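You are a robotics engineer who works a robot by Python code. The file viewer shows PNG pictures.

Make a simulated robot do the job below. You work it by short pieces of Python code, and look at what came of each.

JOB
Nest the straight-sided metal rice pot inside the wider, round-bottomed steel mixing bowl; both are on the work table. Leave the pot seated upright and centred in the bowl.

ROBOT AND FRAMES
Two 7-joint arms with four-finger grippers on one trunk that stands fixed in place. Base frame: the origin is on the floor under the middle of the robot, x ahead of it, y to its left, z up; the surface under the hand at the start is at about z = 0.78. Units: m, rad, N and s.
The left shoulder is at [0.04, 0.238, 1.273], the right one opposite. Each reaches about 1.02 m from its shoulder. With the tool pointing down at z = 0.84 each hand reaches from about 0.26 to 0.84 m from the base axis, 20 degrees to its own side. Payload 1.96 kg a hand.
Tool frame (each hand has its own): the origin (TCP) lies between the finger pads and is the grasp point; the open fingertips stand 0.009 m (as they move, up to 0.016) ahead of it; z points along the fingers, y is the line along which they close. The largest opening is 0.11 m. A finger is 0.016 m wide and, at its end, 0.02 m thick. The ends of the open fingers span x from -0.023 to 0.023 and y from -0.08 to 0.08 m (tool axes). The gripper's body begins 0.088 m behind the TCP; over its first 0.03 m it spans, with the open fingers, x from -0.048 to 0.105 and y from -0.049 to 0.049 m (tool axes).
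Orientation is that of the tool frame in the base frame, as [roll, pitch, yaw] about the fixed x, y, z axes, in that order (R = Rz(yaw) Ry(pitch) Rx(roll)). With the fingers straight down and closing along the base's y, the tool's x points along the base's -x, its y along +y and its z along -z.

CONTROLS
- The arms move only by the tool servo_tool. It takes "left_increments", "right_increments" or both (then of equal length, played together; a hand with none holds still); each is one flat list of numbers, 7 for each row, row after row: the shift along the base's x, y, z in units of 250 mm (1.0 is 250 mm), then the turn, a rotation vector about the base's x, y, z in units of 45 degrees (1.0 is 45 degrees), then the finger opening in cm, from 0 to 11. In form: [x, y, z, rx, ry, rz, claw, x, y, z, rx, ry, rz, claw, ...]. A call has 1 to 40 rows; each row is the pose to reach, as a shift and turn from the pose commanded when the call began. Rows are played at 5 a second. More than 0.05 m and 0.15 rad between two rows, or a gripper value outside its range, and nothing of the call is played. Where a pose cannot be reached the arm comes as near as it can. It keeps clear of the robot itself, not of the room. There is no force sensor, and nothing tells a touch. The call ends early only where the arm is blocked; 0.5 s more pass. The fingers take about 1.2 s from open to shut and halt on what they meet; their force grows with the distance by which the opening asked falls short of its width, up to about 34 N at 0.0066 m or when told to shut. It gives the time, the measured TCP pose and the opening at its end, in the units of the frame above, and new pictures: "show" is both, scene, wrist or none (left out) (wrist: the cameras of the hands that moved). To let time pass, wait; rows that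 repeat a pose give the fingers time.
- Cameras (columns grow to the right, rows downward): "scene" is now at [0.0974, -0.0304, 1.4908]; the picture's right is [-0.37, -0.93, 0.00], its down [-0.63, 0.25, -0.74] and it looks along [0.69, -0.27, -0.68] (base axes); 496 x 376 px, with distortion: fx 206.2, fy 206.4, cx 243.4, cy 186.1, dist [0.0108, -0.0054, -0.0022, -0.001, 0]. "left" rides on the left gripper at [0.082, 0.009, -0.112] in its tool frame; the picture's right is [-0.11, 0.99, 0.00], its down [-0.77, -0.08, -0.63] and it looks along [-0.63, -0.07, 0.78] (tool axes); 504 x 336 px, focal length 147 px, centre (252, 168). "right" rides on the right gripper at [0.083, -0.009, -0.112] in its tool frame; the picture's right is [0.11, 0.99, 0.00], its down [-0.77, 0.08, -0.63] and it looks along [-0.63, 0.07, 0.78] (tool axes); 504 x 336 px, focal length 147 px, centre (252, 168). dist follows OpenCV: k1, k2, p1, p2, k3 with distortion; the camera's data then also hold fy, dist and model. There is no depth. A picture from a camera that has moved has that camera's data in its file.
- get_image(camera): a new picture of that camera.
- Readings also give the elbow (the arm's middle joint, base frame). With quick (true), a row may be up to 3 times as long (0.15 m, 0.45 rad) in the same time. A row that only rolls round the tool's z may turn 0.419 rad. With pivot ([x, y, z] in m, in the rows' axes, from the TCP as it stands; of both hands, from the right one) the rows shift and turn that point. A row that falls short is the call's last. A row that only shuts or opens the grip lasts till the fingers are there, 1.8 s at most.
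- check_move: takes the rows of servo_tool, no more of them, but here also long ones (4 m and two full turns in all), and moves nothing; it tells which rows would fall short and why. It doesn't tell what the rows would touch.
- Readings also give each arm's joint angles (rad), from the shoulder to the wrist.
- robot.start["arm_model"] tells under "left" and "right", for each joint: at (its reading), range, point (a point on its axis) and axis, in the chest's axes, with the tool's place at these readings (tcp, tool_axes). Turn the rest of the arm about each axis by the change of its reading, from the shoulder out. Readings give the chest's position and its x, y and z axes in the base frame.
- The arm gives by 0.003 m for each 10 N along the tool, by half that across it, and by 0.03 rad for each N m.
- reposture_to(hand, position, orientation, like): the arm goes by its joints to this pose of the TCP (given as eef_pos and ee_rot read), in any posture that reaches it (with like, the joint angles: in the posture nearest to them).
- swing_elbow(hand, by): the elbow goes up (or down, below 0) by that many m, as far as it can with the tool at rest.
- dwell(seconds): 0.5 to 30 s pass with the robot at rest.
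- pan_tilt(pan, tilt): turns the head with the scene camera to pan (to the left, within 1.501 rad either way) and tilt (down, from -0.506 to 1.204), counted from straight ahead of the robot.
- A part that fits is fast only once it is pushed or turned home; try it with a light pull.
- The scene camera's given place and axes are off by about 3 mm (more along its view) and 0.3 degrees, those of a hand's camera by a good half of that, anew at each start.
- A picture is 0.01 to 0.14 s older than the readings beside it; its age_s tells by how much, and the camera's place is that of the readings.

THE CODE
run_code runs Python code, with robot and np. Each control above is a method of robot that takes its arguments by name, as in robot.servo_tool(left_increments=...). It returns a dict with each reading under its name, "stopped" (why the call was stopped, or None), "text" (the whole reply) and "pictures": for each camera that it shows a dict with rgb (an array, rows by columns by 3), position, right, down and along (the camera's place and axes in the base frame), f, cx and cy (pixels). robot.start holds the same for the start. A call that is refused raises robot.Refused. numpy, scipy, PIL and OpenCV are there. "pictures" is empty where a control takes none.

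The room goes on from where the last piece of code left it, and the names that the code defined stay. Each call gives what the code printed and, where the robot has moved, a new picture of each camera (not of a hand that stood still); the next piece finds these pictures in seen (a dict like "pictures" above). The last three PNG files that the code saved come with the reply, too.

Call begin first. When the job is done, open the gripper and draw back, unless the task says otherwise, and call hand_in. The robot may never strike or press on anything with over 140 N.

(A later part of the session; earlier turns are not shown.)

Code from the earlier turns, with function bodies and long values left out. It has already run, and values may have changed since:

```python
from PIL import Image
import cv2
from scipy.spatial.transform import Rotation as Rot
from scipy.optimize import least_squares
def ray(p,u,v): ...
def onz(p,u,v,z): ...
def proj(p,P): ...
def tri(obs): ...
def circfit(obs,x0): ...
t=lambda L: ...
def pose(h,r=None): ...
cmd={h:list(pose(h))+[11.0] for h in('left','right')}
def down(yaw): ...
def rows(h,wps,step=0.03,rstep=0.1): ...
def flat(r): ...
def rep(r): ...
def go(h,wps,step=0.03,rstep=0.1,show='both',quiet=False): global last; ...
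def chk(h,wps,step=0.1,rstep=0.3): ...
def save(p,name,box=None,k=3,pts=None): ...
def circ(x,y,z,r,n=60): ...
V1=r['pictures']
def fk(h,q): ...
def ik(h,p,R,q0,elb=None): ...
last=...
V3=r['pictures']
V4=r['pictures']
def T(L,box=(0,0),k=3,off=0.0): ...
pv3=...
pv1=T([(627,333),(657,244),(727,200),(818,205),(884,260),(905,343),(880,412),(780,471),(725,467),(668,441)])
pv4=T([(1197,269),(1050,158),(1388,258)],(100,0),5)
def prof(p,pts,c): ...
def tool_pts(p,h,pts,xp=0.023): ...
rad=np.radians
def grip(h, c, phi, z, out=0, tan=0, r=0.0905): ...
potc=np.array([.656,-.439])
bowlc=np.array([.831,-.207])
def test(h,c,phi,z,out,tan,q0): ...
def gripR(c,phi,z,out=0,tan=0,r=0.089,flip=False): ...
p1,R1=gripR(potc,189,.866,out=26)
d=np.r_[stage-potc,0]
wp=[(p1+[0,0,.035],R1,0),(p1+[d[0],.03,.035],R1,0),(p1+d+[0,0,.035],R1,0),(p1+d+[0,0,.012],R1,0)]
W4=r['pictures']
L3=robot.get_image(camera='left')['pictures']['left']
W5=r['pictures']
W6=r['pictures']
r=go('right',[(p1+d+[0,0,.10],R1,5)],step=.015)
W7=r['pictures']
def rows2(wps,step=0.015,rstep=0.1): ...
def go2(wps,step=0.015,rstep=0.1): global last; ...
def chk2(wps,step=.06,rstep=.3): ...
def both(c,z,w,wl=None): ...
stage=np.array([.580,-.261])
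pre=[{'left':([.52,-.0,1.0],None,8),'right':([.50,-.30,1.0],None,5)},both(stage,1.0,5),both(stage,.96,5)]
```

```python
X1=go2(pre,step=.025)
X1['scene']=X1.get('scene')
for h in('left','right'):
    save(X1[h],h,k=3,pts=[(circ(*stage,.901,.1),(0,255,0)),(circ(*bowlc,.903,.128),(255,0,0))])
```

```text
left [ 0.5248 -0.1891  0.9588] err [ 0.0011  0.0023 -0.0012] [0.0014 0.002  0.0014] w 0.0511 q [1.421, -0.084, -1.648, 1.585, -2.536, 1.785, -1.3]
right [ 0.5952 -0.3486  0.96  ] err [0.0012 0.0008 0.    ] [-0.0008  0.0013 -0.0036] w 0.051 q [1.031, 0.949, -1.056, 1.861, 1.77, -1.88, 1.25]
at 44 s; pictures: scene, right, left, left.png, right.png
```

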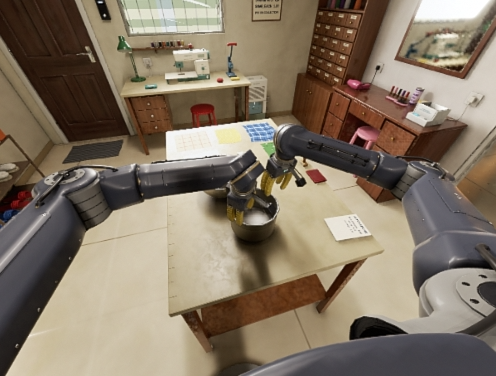

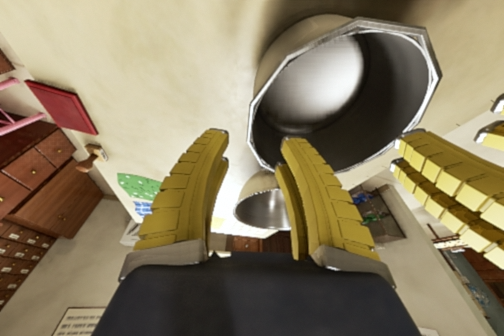

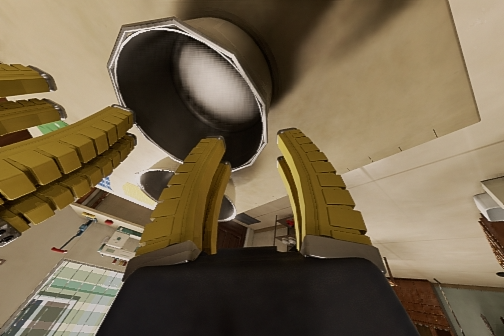

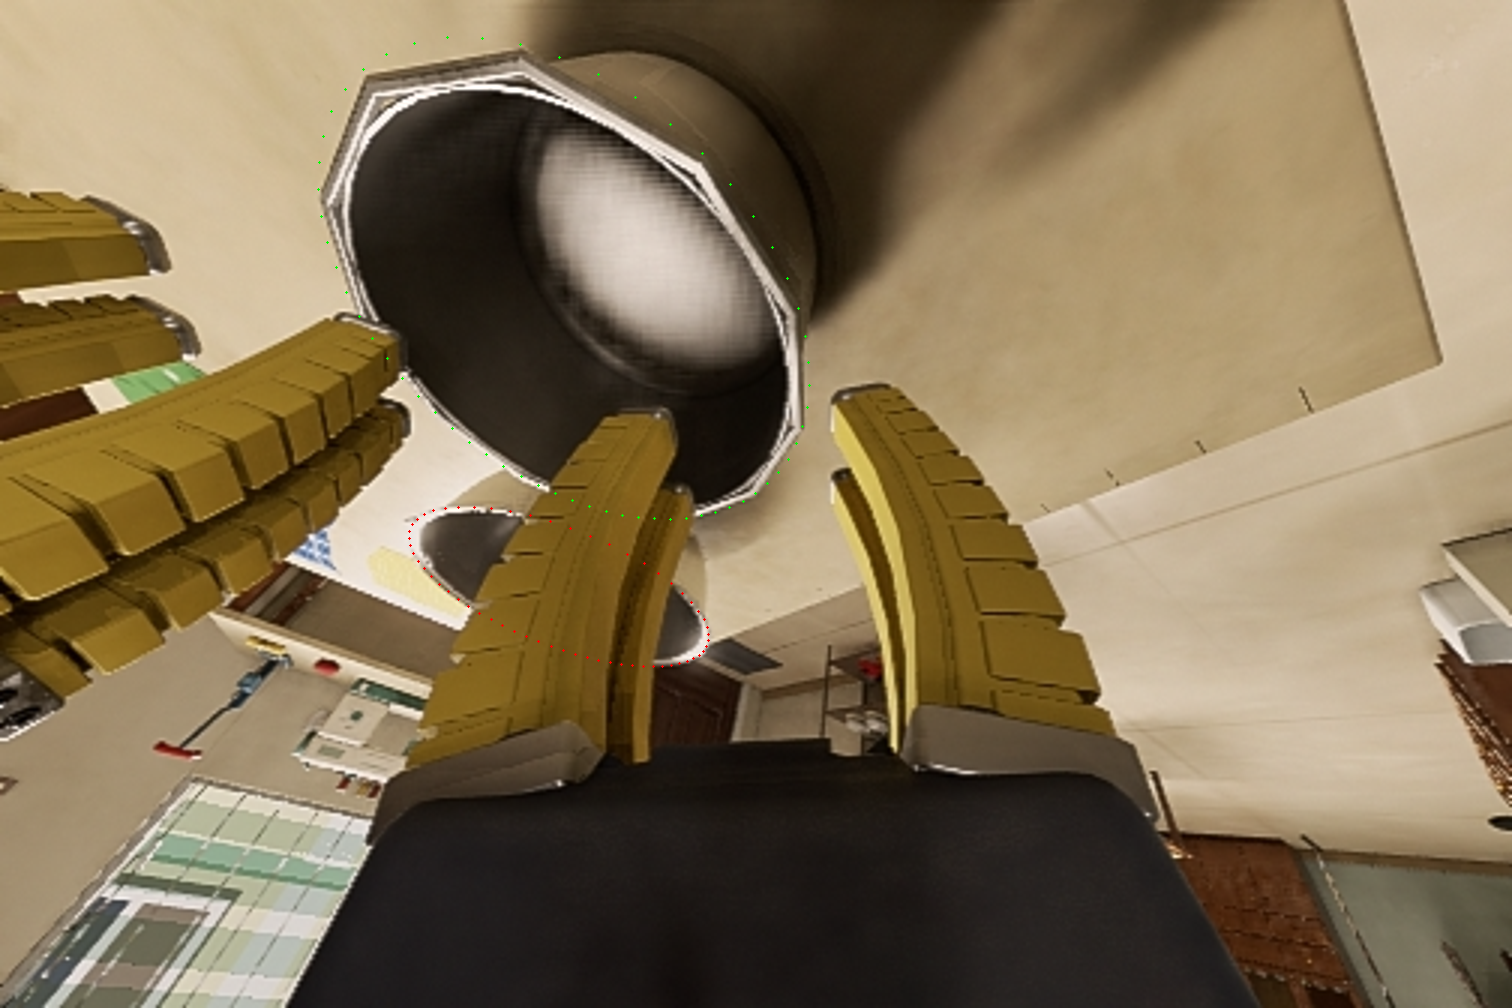

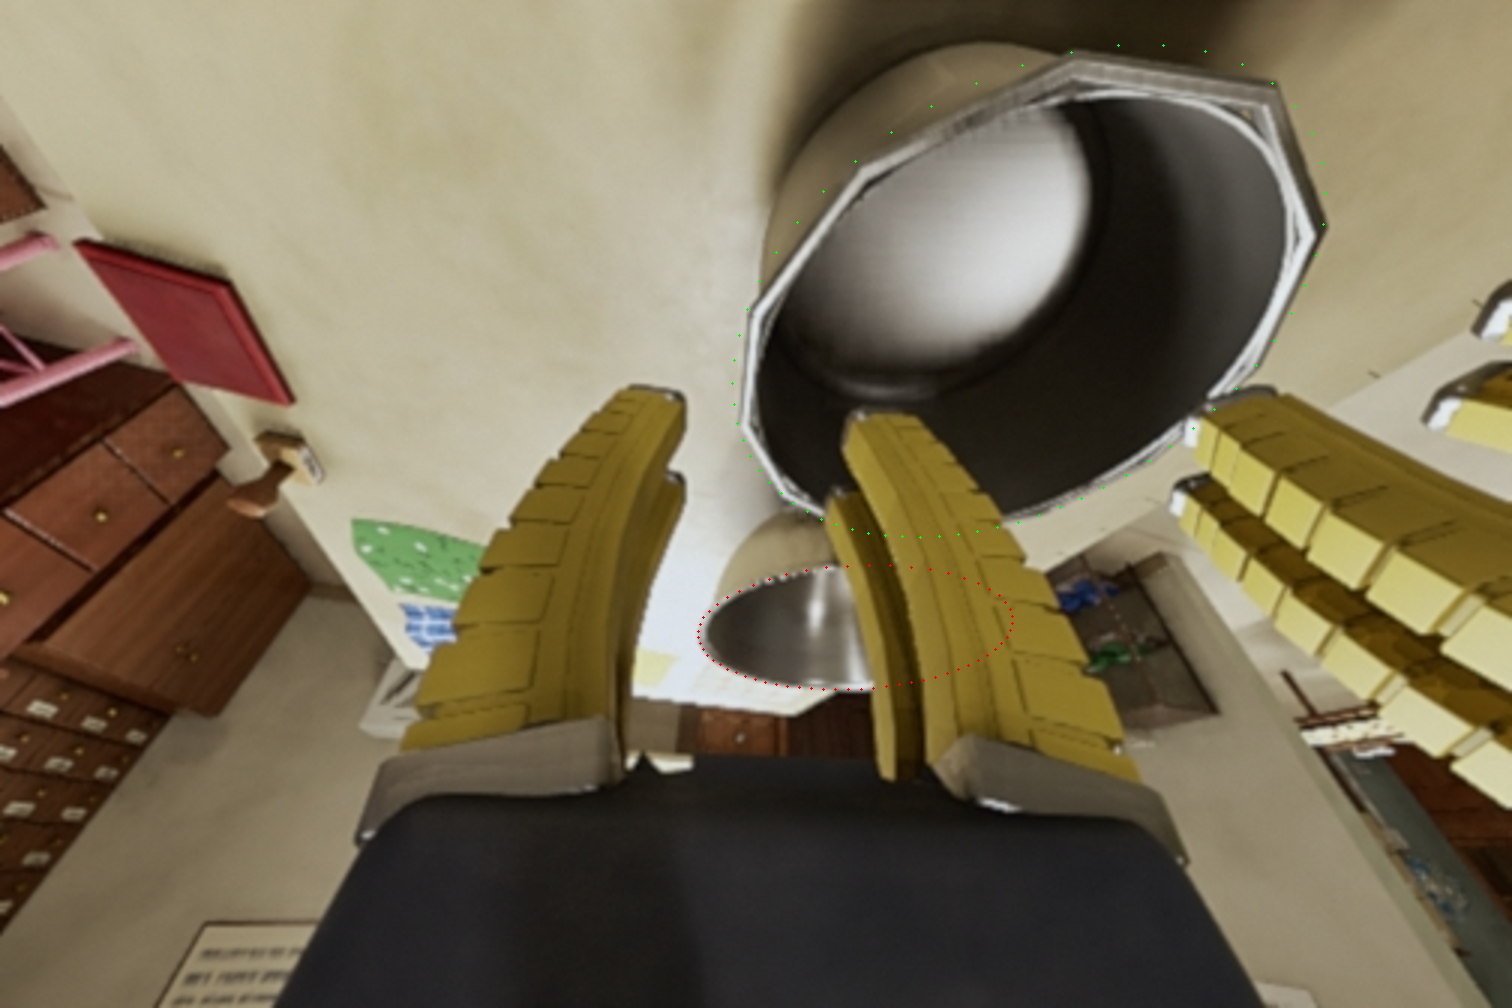

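```python
def gon(x,k):
    # x: cx,cy,cz,yaw,R,(tx,ty)
    a=x[3]+np.asarray(k)*np.pi/6
    P=np.stack([x[4]*np.cos(a),x[4]*np.sin(a),0*a],1)
    if len(x)>5: P=Rot.from_rotvec([x[5],x[6],0]).apply(P)
    return P+x[:3]
def gonfit(obs,x0,fixR=None):
    ks=[]
    for p,pts in obs:
        U=proj(p,gon(np.array(x0),np.arange(12)));ks.append([int(np.argmin(np.linalg.norm(U-np.array(q),axis=1))) for q in pts])
    def res(x):
        r=np.concatenate([(proj(p,gon(x,k))-np.array(pts)).ravel() for (p,pts),k in zip(obs,ks)])
        if fixR: r=np.r_[r,(x[4]-fixR)*1e4]
        return r
    o=least_squares(res,x0);return o.x,round(np.std(o.fun),2),ks
lv=T([(527,49),(366,76),(322,207),(703,160),(801,310),(803,428),(752,497)],off=.5)
rv=T([(1072,54),(1277,85),(1327,232),(858,170),(750,308),(740,422),(782,497),(1258,368)],off=.5)
x0=[*stage,.901,rad(-6),.1]
print(gonfit([(X1['left'],lv),(X1['right'],rv)],x0))
print(gonfit([(X1['left'],lv),(X1['right'],rv)],x0+[0,0]))
for o in ([(X1['left'],lv)],[(X1['right'],rv)]):
    print(gonfit(o,x0,.1));print(gonfit(o,x0+[0,0],.1))
print('first place',gonfit([(V3['right'],[(u-.5,v-.5) for u,v in pv3]),(V1['right'],[(u-.5,v-.5) for u,v in pv1]),(V4['right'],[(u-.5,v-.5) for u,v in pv4])],[*potc,.901,rad(-6),.1]))
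```

```text
(array([ 0.5806, -0.2596,  0.9015, -0.1022,  0.1001]), np.float64(1.1), [[7, 8, 9, 6, 5, 4, 3], [7, 6, 5, 8, 9, 10, 11, 4]])
(array([ 0.5806, -0.2597,  0.9016, -0.1019,  0.1   ,  0.0032, -0.0009]), np.float64(1.1), [[7, 8, 9, 6, 5, 4, 3], [7, 6, 5, 8, 9, 10, 11, 4]])
(array([ 0.5808, -0.2594,  0.9017, -0.0971,  0.1   ]), np.float64(1.21), [[7, 8, 9, 6, 5, 4, 3]])
(array([ 0.5812, -0.2596,  0.9031, -0.096 ,  0.1   , -0.0025, -0.0412]), np.float64(1.06), [[7, 8, 9, 6, 5, 4, 3]])
(array([ 0.5803, -0.2602,  0.9018, -0.1055,  0.1   ]), np.float64(0.77), [[7, 6, 5, 8, 9, 10, 11, 4]])
(array([ 0.5804, -0.2602,  0.9014, -0.1042,  0.1   ,  0.0071,  0.0055]), np.float64(0.72), [[7, 6, 5, 8, 9, 10, 11, 4]])
first place (array([ 0.6567, -0.4412,  0.9026, -0.0932,  0.0997]), np.float64(1.19), [[10, 9, 8, 7, 6, 5, 4, 3, 2, 1, 0, 11], [8, 7, 6, 5, 4, 3, 2, 0, 11, 10], [3, 2, 4]])
at 44 s; pictures: none, as the robot has not moved
```

```python
stage=np.array([.5806,-.2597])
X2=go2([both(stage,.93,4),both(stage,.886,4),{}],step=.011)
W=lambda w:{'left':(None,None,w),'right':(None,None,w)}
X3=go2([W(3),W(2.2),W(1.6),W(1.2),W(.8),W(.4),W(0),W(0),W(0)])
for h in('left','right'):
    save(X3[h],h,k=3)
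```

```text
left [ 0.5241 -0.1891  0.884 ] err [-0.0002  0.001  -0.002 ] [0.0021 0.0027 0.0015] w 0.0408 q [1.342, -0.094, -1.752, 1.529, -2.55, 1.644, -1.229]
right [ 0.5954 -0.3486  0.8858] err [ 0.0008 -0.0005 -0.0002] [-0.0008  0.0013 -0.0036] w 0.0411 q [0.904, 0.918, -1.052, 1.799, 1.602, -1.744, 1.154]
left [ 0.5231 -0.1894  0.8848] err [-0.0012  0.0007 -0.0012] [ 0.0021  0.0026 -0.0075] w 0.0015 q [1.344, -0.096, -1.752, 1.525, -2.545, 1.642, -1.237]
right [ 0.5936 -0.347   0.8861] err [-0.001   0.0011  0.0001] [ 0.0003  0.0015 -0.0014] w 0.0015 q [0.904, 0.916, -1.052, 1.799, 1.604, -1.742, 1.152]
at 49 s; pictures: scene, right, left, left.png, right.png
```

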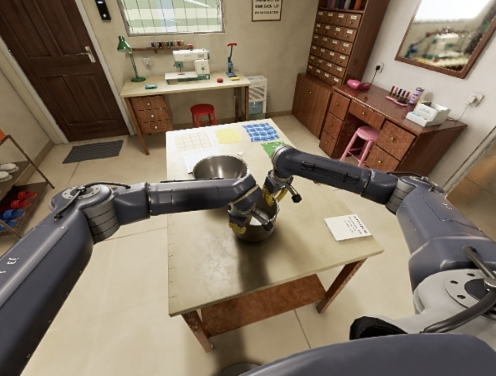

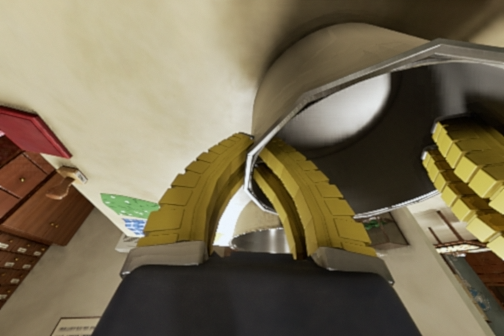

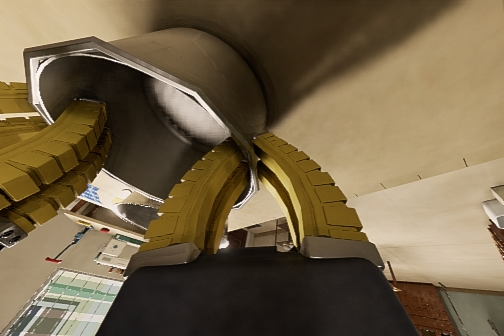

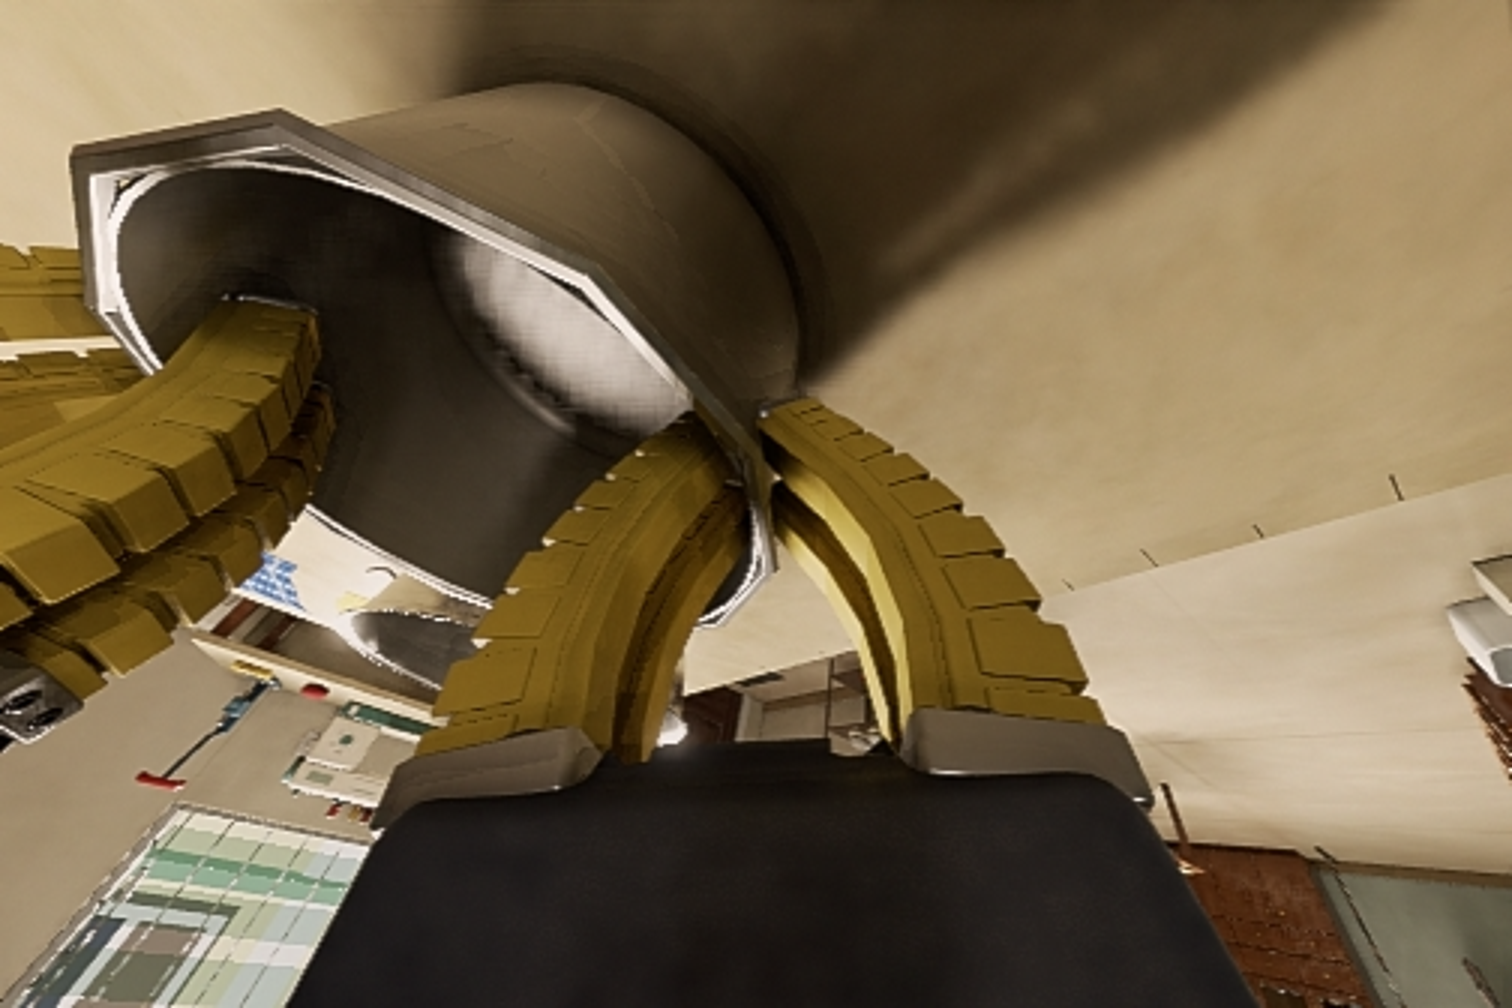

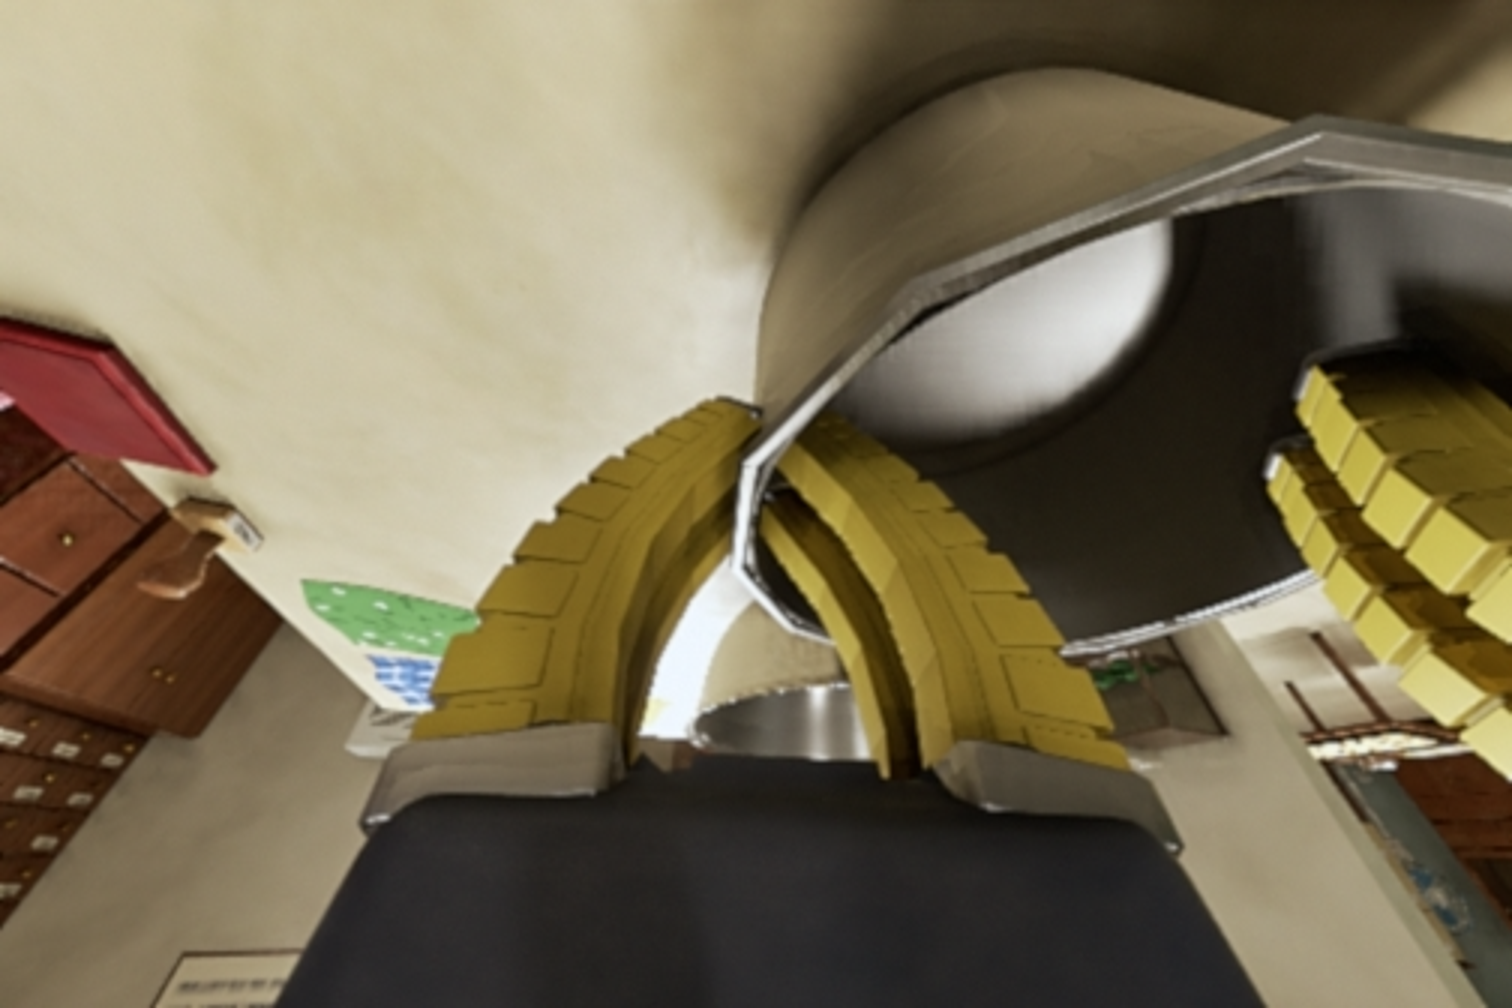

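```python
X4=go2([both(stage,.906,0),{},{},{}],step=.005)
def cmp(A,B,name):
    ims=[]
    for h in('left','right'):
        a=cv2.cvtColor(A[h]['rgb'],cv2.COLOR_RGB2GRAY);b=cv2.cvtColor(B[h]['rgb'],cv2.COLOR_RGB2GRAY)
        ims.append(np.dstack([a,b,b])[:260])
    im=Image.fromarray(np.vstack(ims));im.resize((im.width*3,im.height*3),Image.BICUBIC).save(name+'.png')
cmp(X3,X4,'a')
```

```text
left [ 0.5225 -0.1909  0.9043] err [-0.0018 -0.0008 -0.0017] [ 0.0042  0.0018 -0.0053] w 0.0003 q [1.377, -0.098, -1.74, 1.543, -2.524, 1.665, -1.237]
right [ 0.5948 -0.348   0.9068] err [0.0002 0.0001 0.0008] [-0.0016  0.0063  0.0014] w 0.0015 q [0.923, 0.922, -1.031, 1.817, 1.649, -1.796, 1.175]
at 51 s; pictures: scene, right, left, a.png
```

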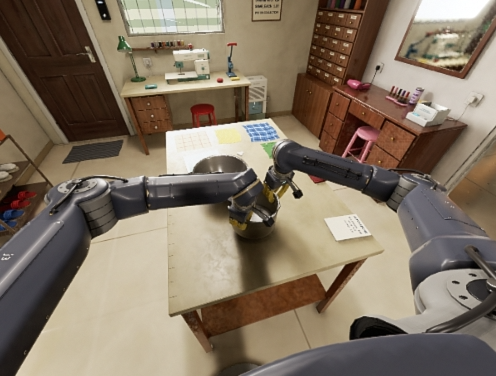

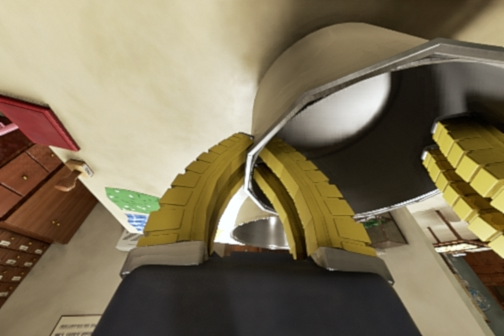

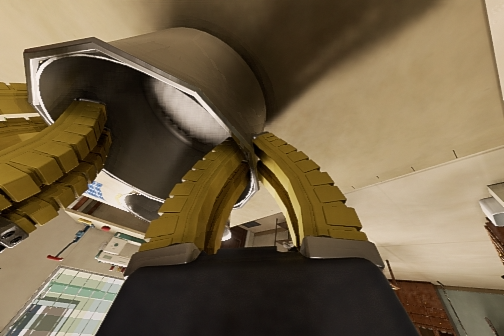

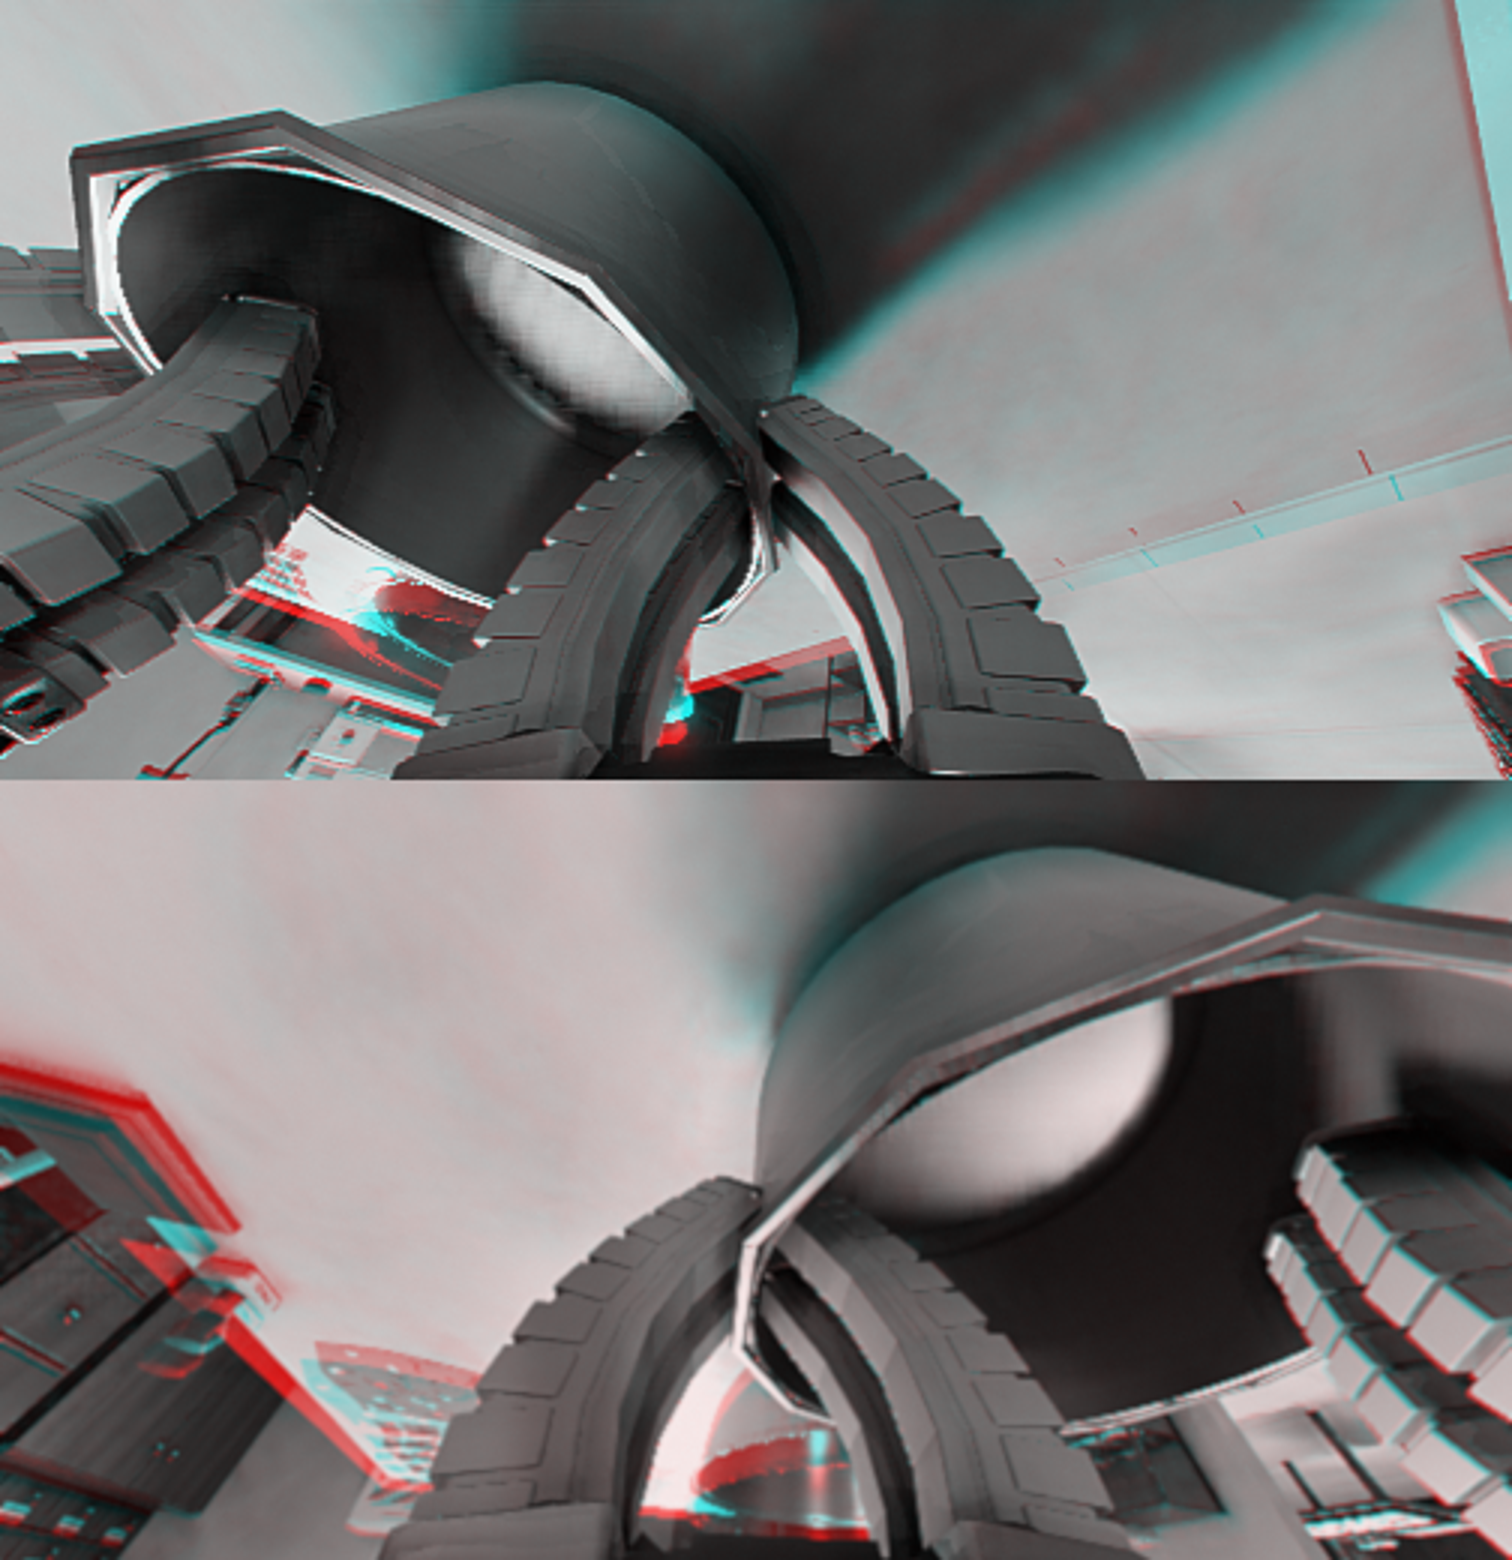

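```python
bowlc=np.array([.8315,-.207])
chk2([both(stage,1.045,0),both(bowlc,1.045,0),both(bowlc,.905,0)],step=.03)
X5=go2([both(stage,.92,0),both(stage,1.035,0),both(stage,1.045,0)],step=.012)
cmp(X3,X5,'a')
```

```text
19 every row is in reach
left [ 0.5223 -0.1905  1.0439] err [-0.002  -0.0004 -0.0011] [ 0.0003  0.0063 -0.0013] w 0.0003 q [1.595, -0.086, -1.62, 1.618, -2.367, 1.799, -1.292]
right [ 0.5947 -0.3482  1.0441] err [ 0.0001 -0.0001 -0.0009] [-0.0016  0.0063  0.0024] w 0.0015 q [1.213, 0.969, -1.086, 1.885, 1.977, -2.023, 1.344]
at 54 s; pictures: scene, right, left, a.png
```

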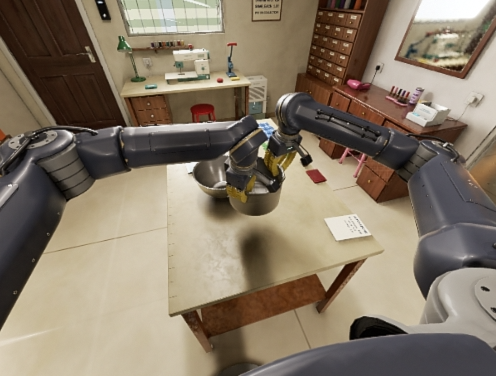

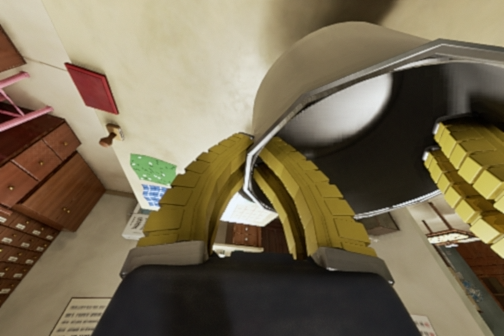

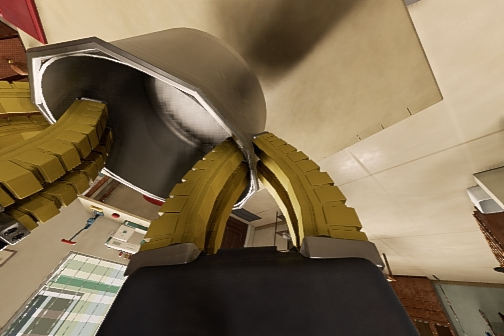

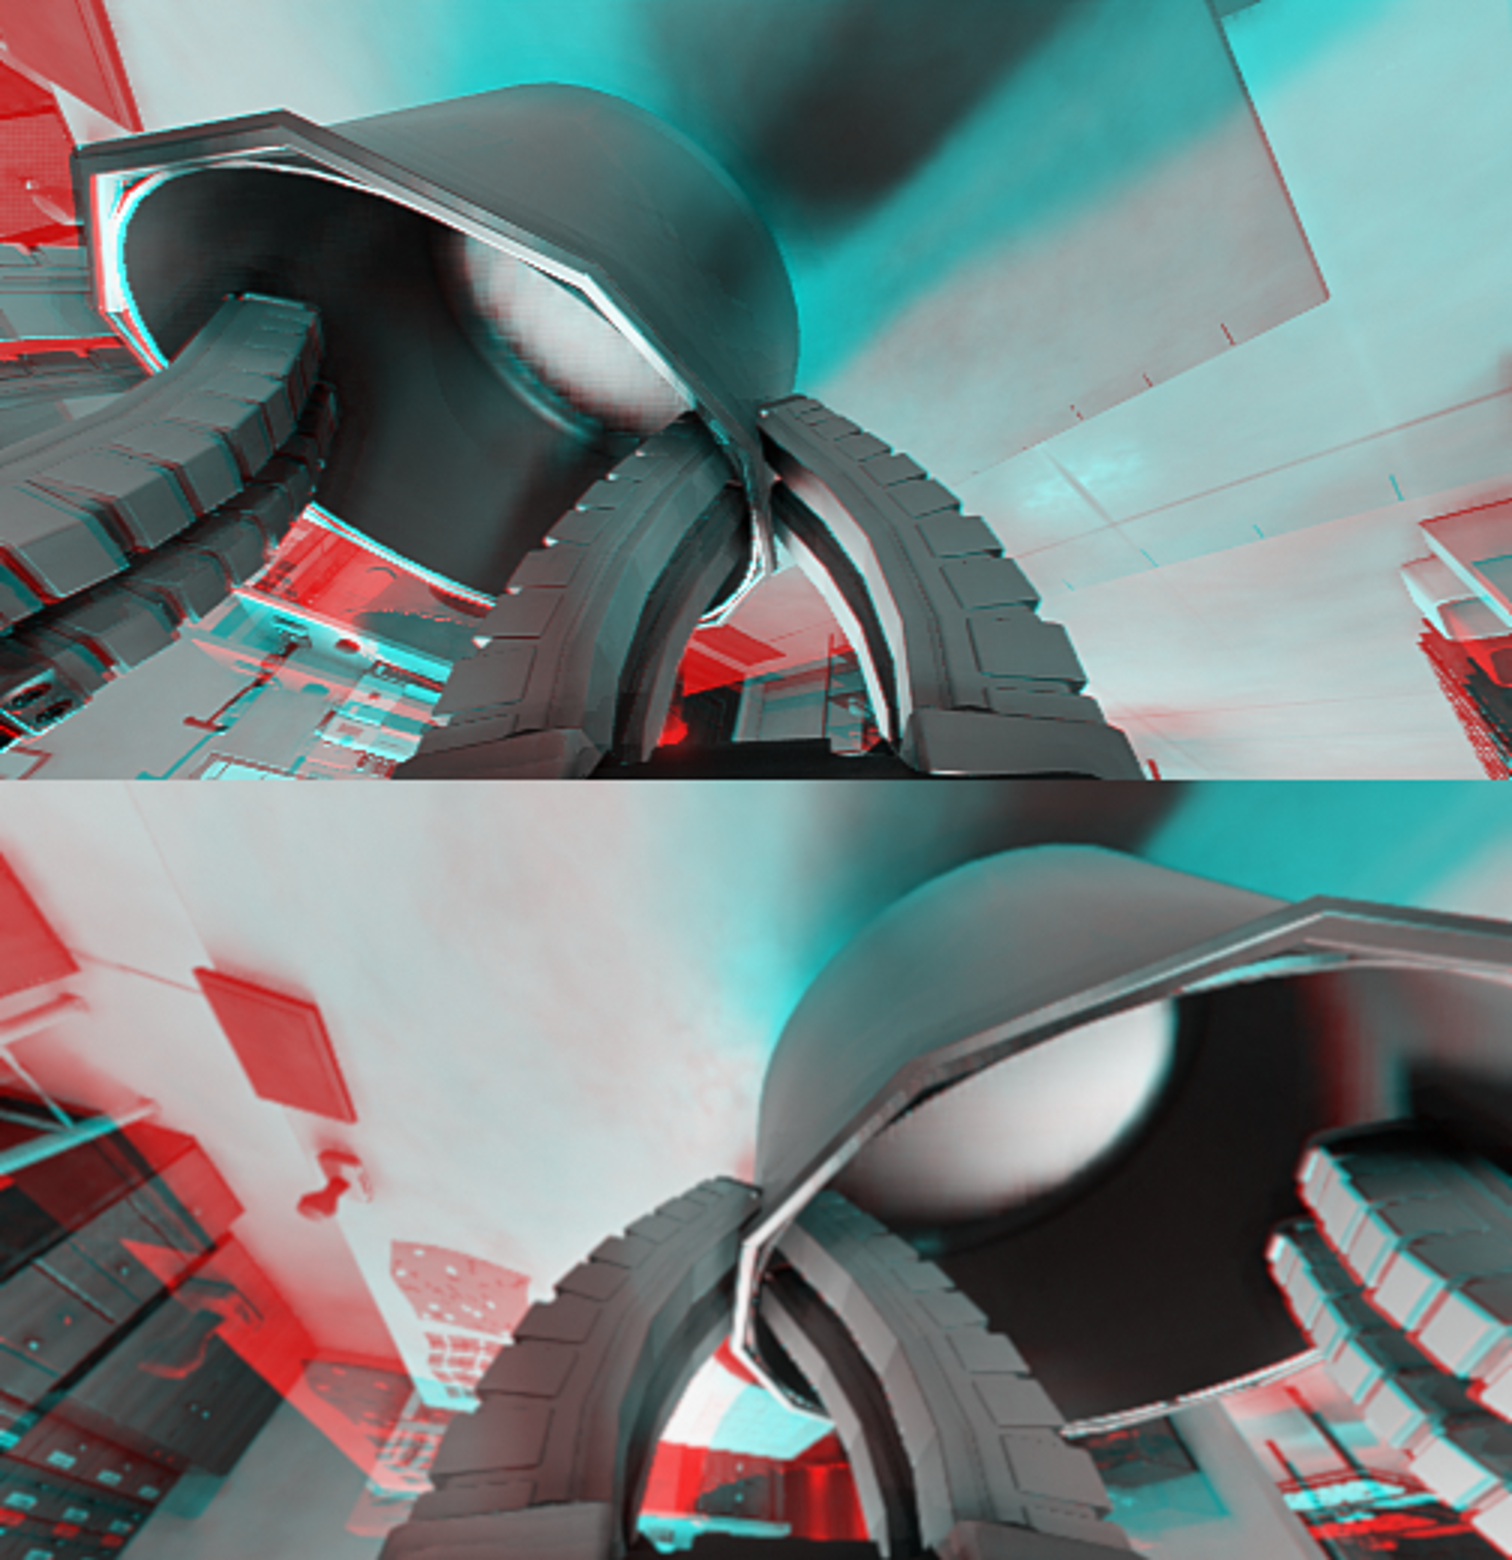

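```python
u=(bowlc-stage)
X6=go2([both(stage+u*f,1.045,0) for f in(.02,.06,.94,.98,1)]+[{}],step=.012)
for h in('left','right'):
    save(X6[h],h,k=3,pts=[(gon(np.array([*bowlc,1.0606,-.1022,.1]),range(12)),(0,255,0)),(circ(*bowlc,.903,.128,120),(255,0,0))])
save(X6['scene'],'b',box=(160,100,310,220),k=8,pts=[(circ(*bowlc,.903,.128,60),(255,0,0))])
```

```text
left [ 0.7735 -0.139   1.045 ] err [-0.0017 -0.0016  0.    ] [-0.001  -0.0027  0.0046] w 0.0008 q [1.578, -0.211, -1.627, 0.648, -2.149, 1.583, -2.026]
right [ 0.847  -0.2944  1.045 ] err [0.0015 0.001  0.    ] [-0.0018  0.0012  0.0082] w 0.0015 q [1.408, 0.342, -1.016, 0.684, 1.66, -1.878, 0.686]
at 59 s; pictures: scene, right, left, left.png, right.png, b.png
```

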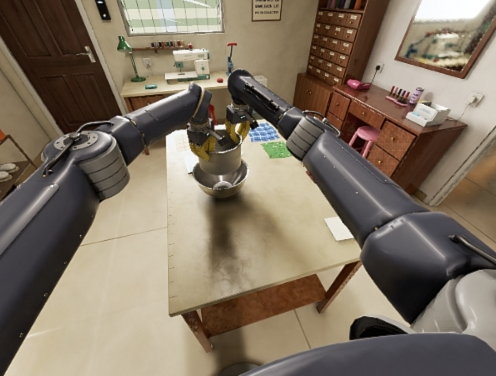

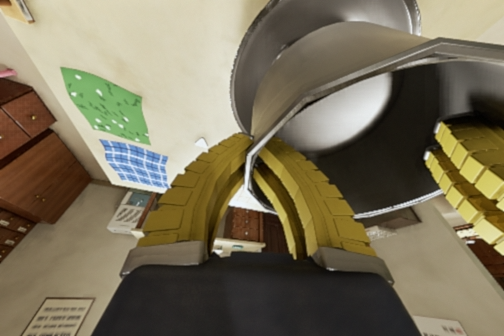

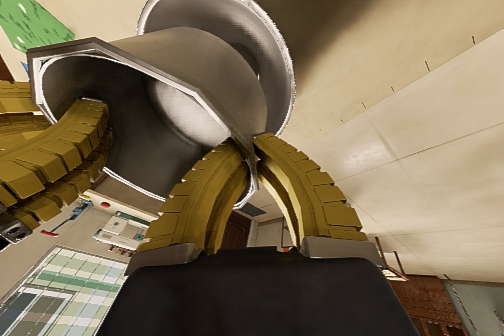

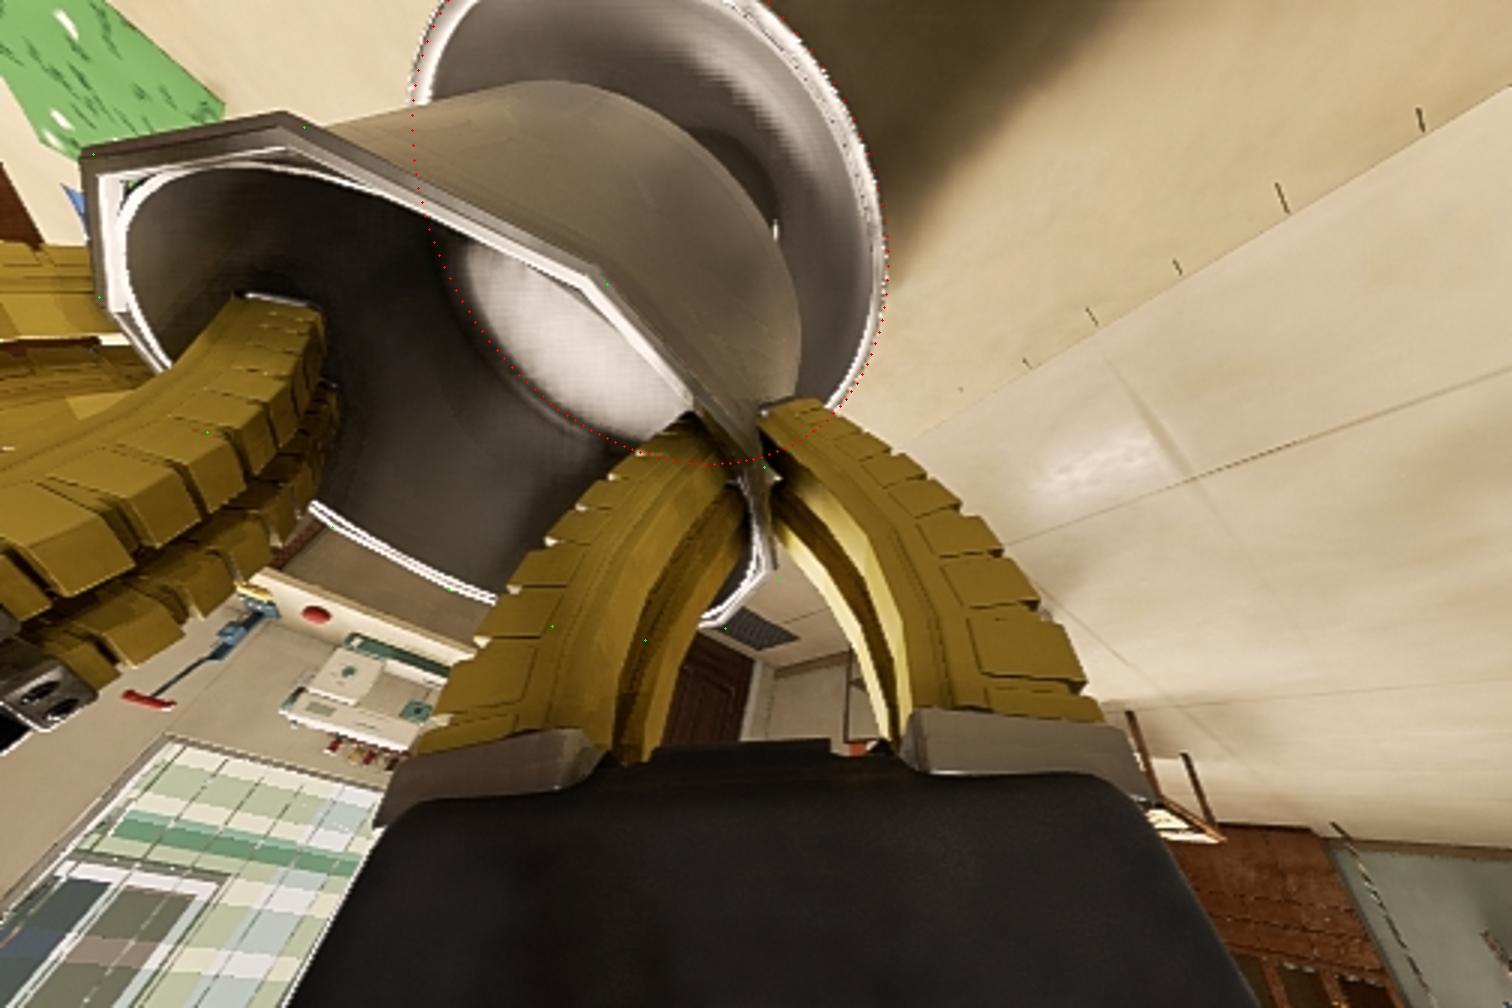

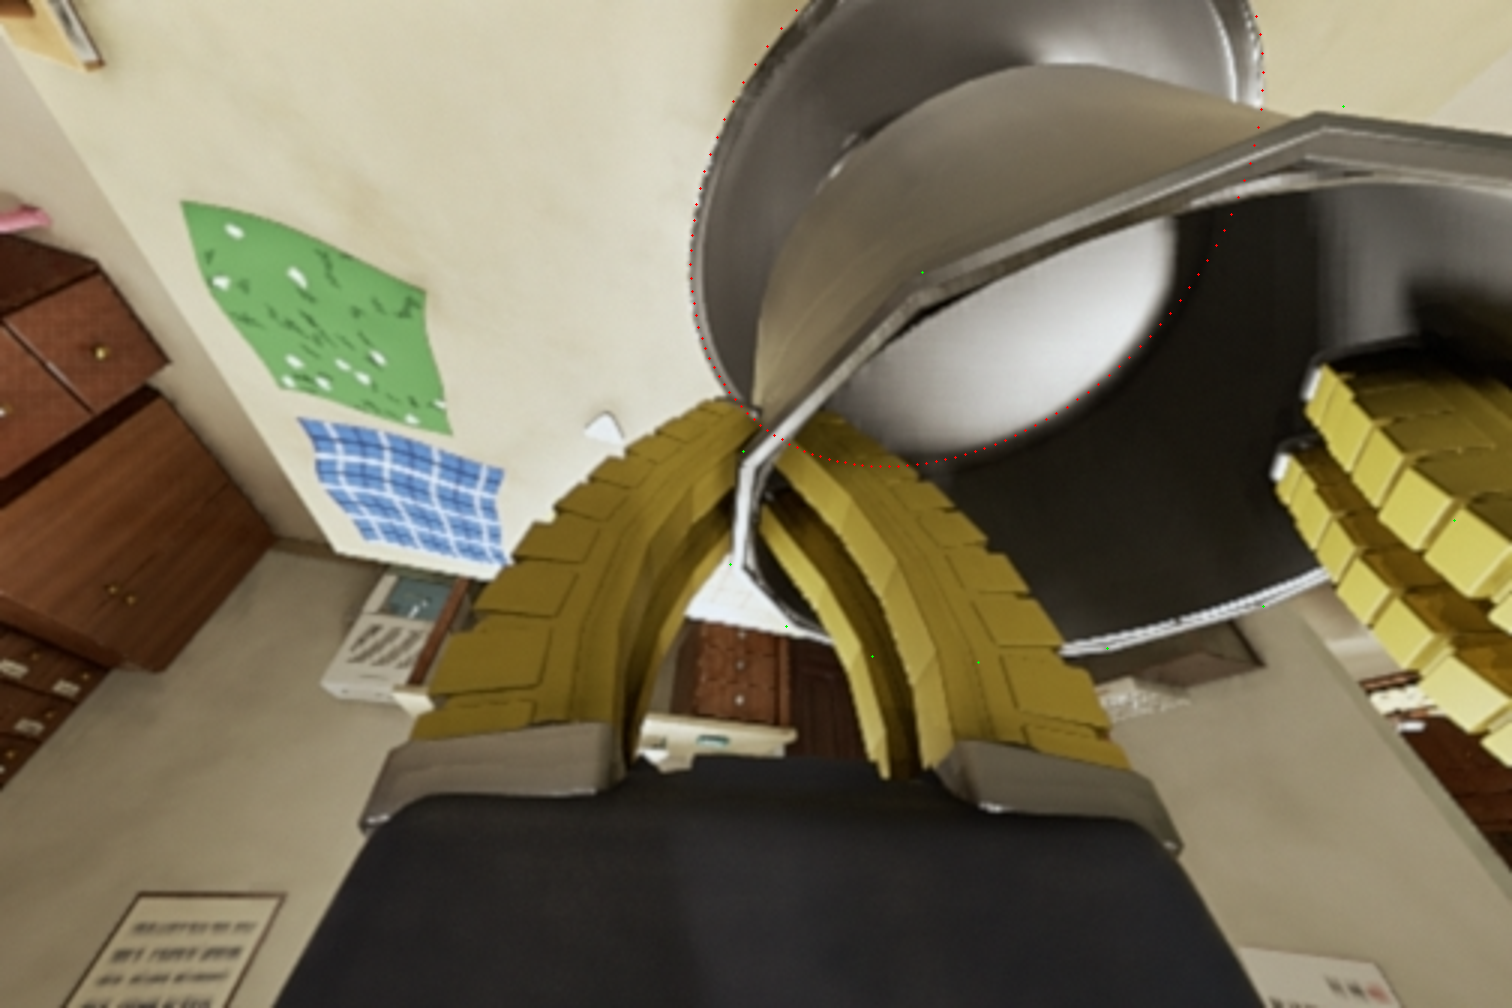

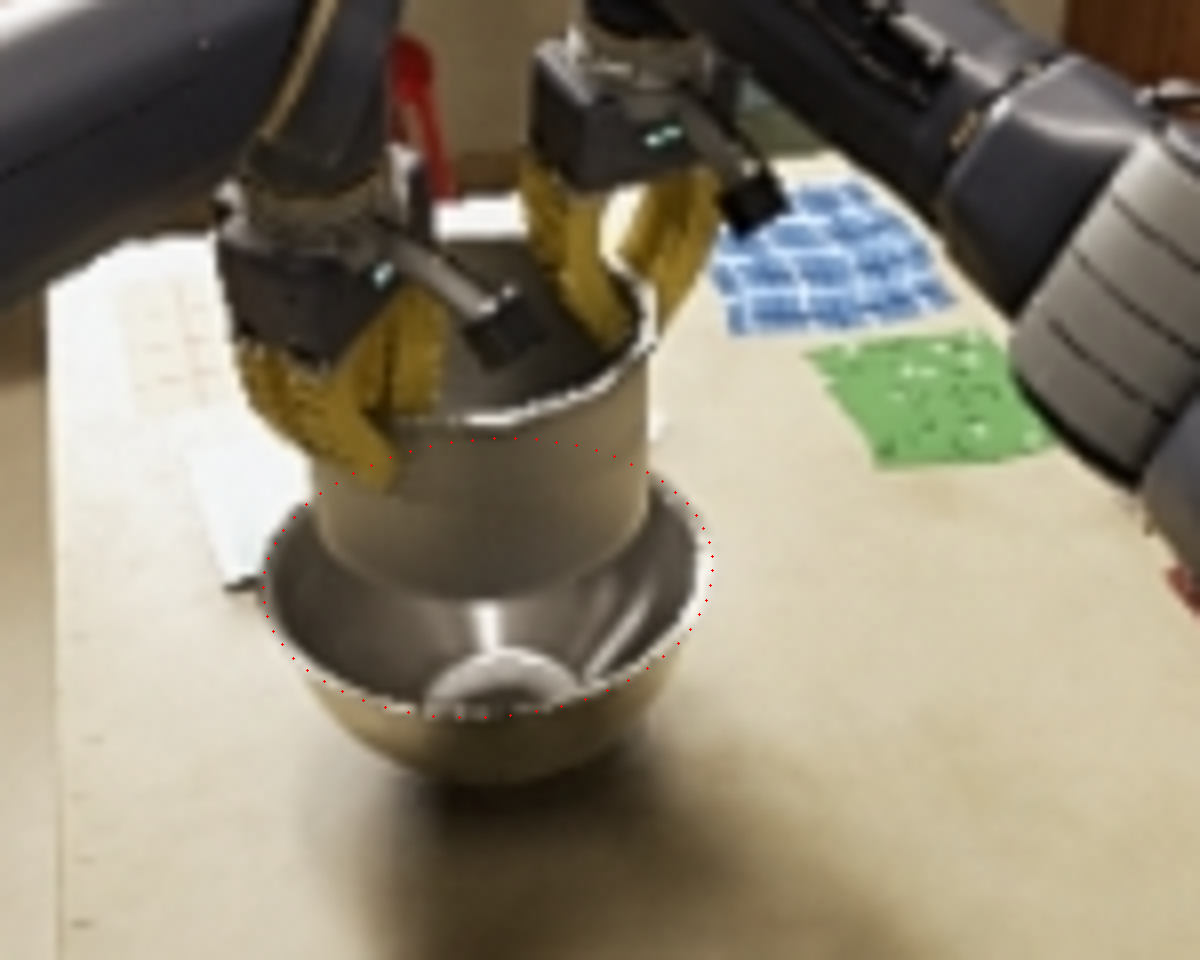

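```python
X7=go2([both(bowlc,1.04,0),both(bowlc,.94,0),both(bowlc,.932,0),{}],step=.008)
for h in('left','right'):
    save(X7[h],h,k=3,pts=[(gon(np.array([*bowlc,.932+.0156,-.1022,.1]),range(12)),(0,255,0)),(circ(*bowlc,.903,.128,120),(255,0,0))])
save(X7['scene'],'b',box=(160,100,310,220),k=8,pts=[(circ(*bowlc,.903,.128,60),(255,0,0))])
```

```text
left [ 0.7742 -0.1396  0.9318] err [-0.001  -0.0022 -0.0002] [-0.001  -0.0013 -0.0003] w 0.0008 q [1.414, -0.265, -1.655, 0.504, -2.157, 1.415, -2.032]
right [ 0.8465 -0.2962  0.9315] err [ 0.001  -0.0008 -0.0005] [ 0.002   0.0038 -0.001 ] w 0.0015 q [1.279, 0.309, -1.016, 0.595, 1.524, -1.651, 0.546]
at 62 s; pictures: scene, right, left, left.png, right.png, b.png
```

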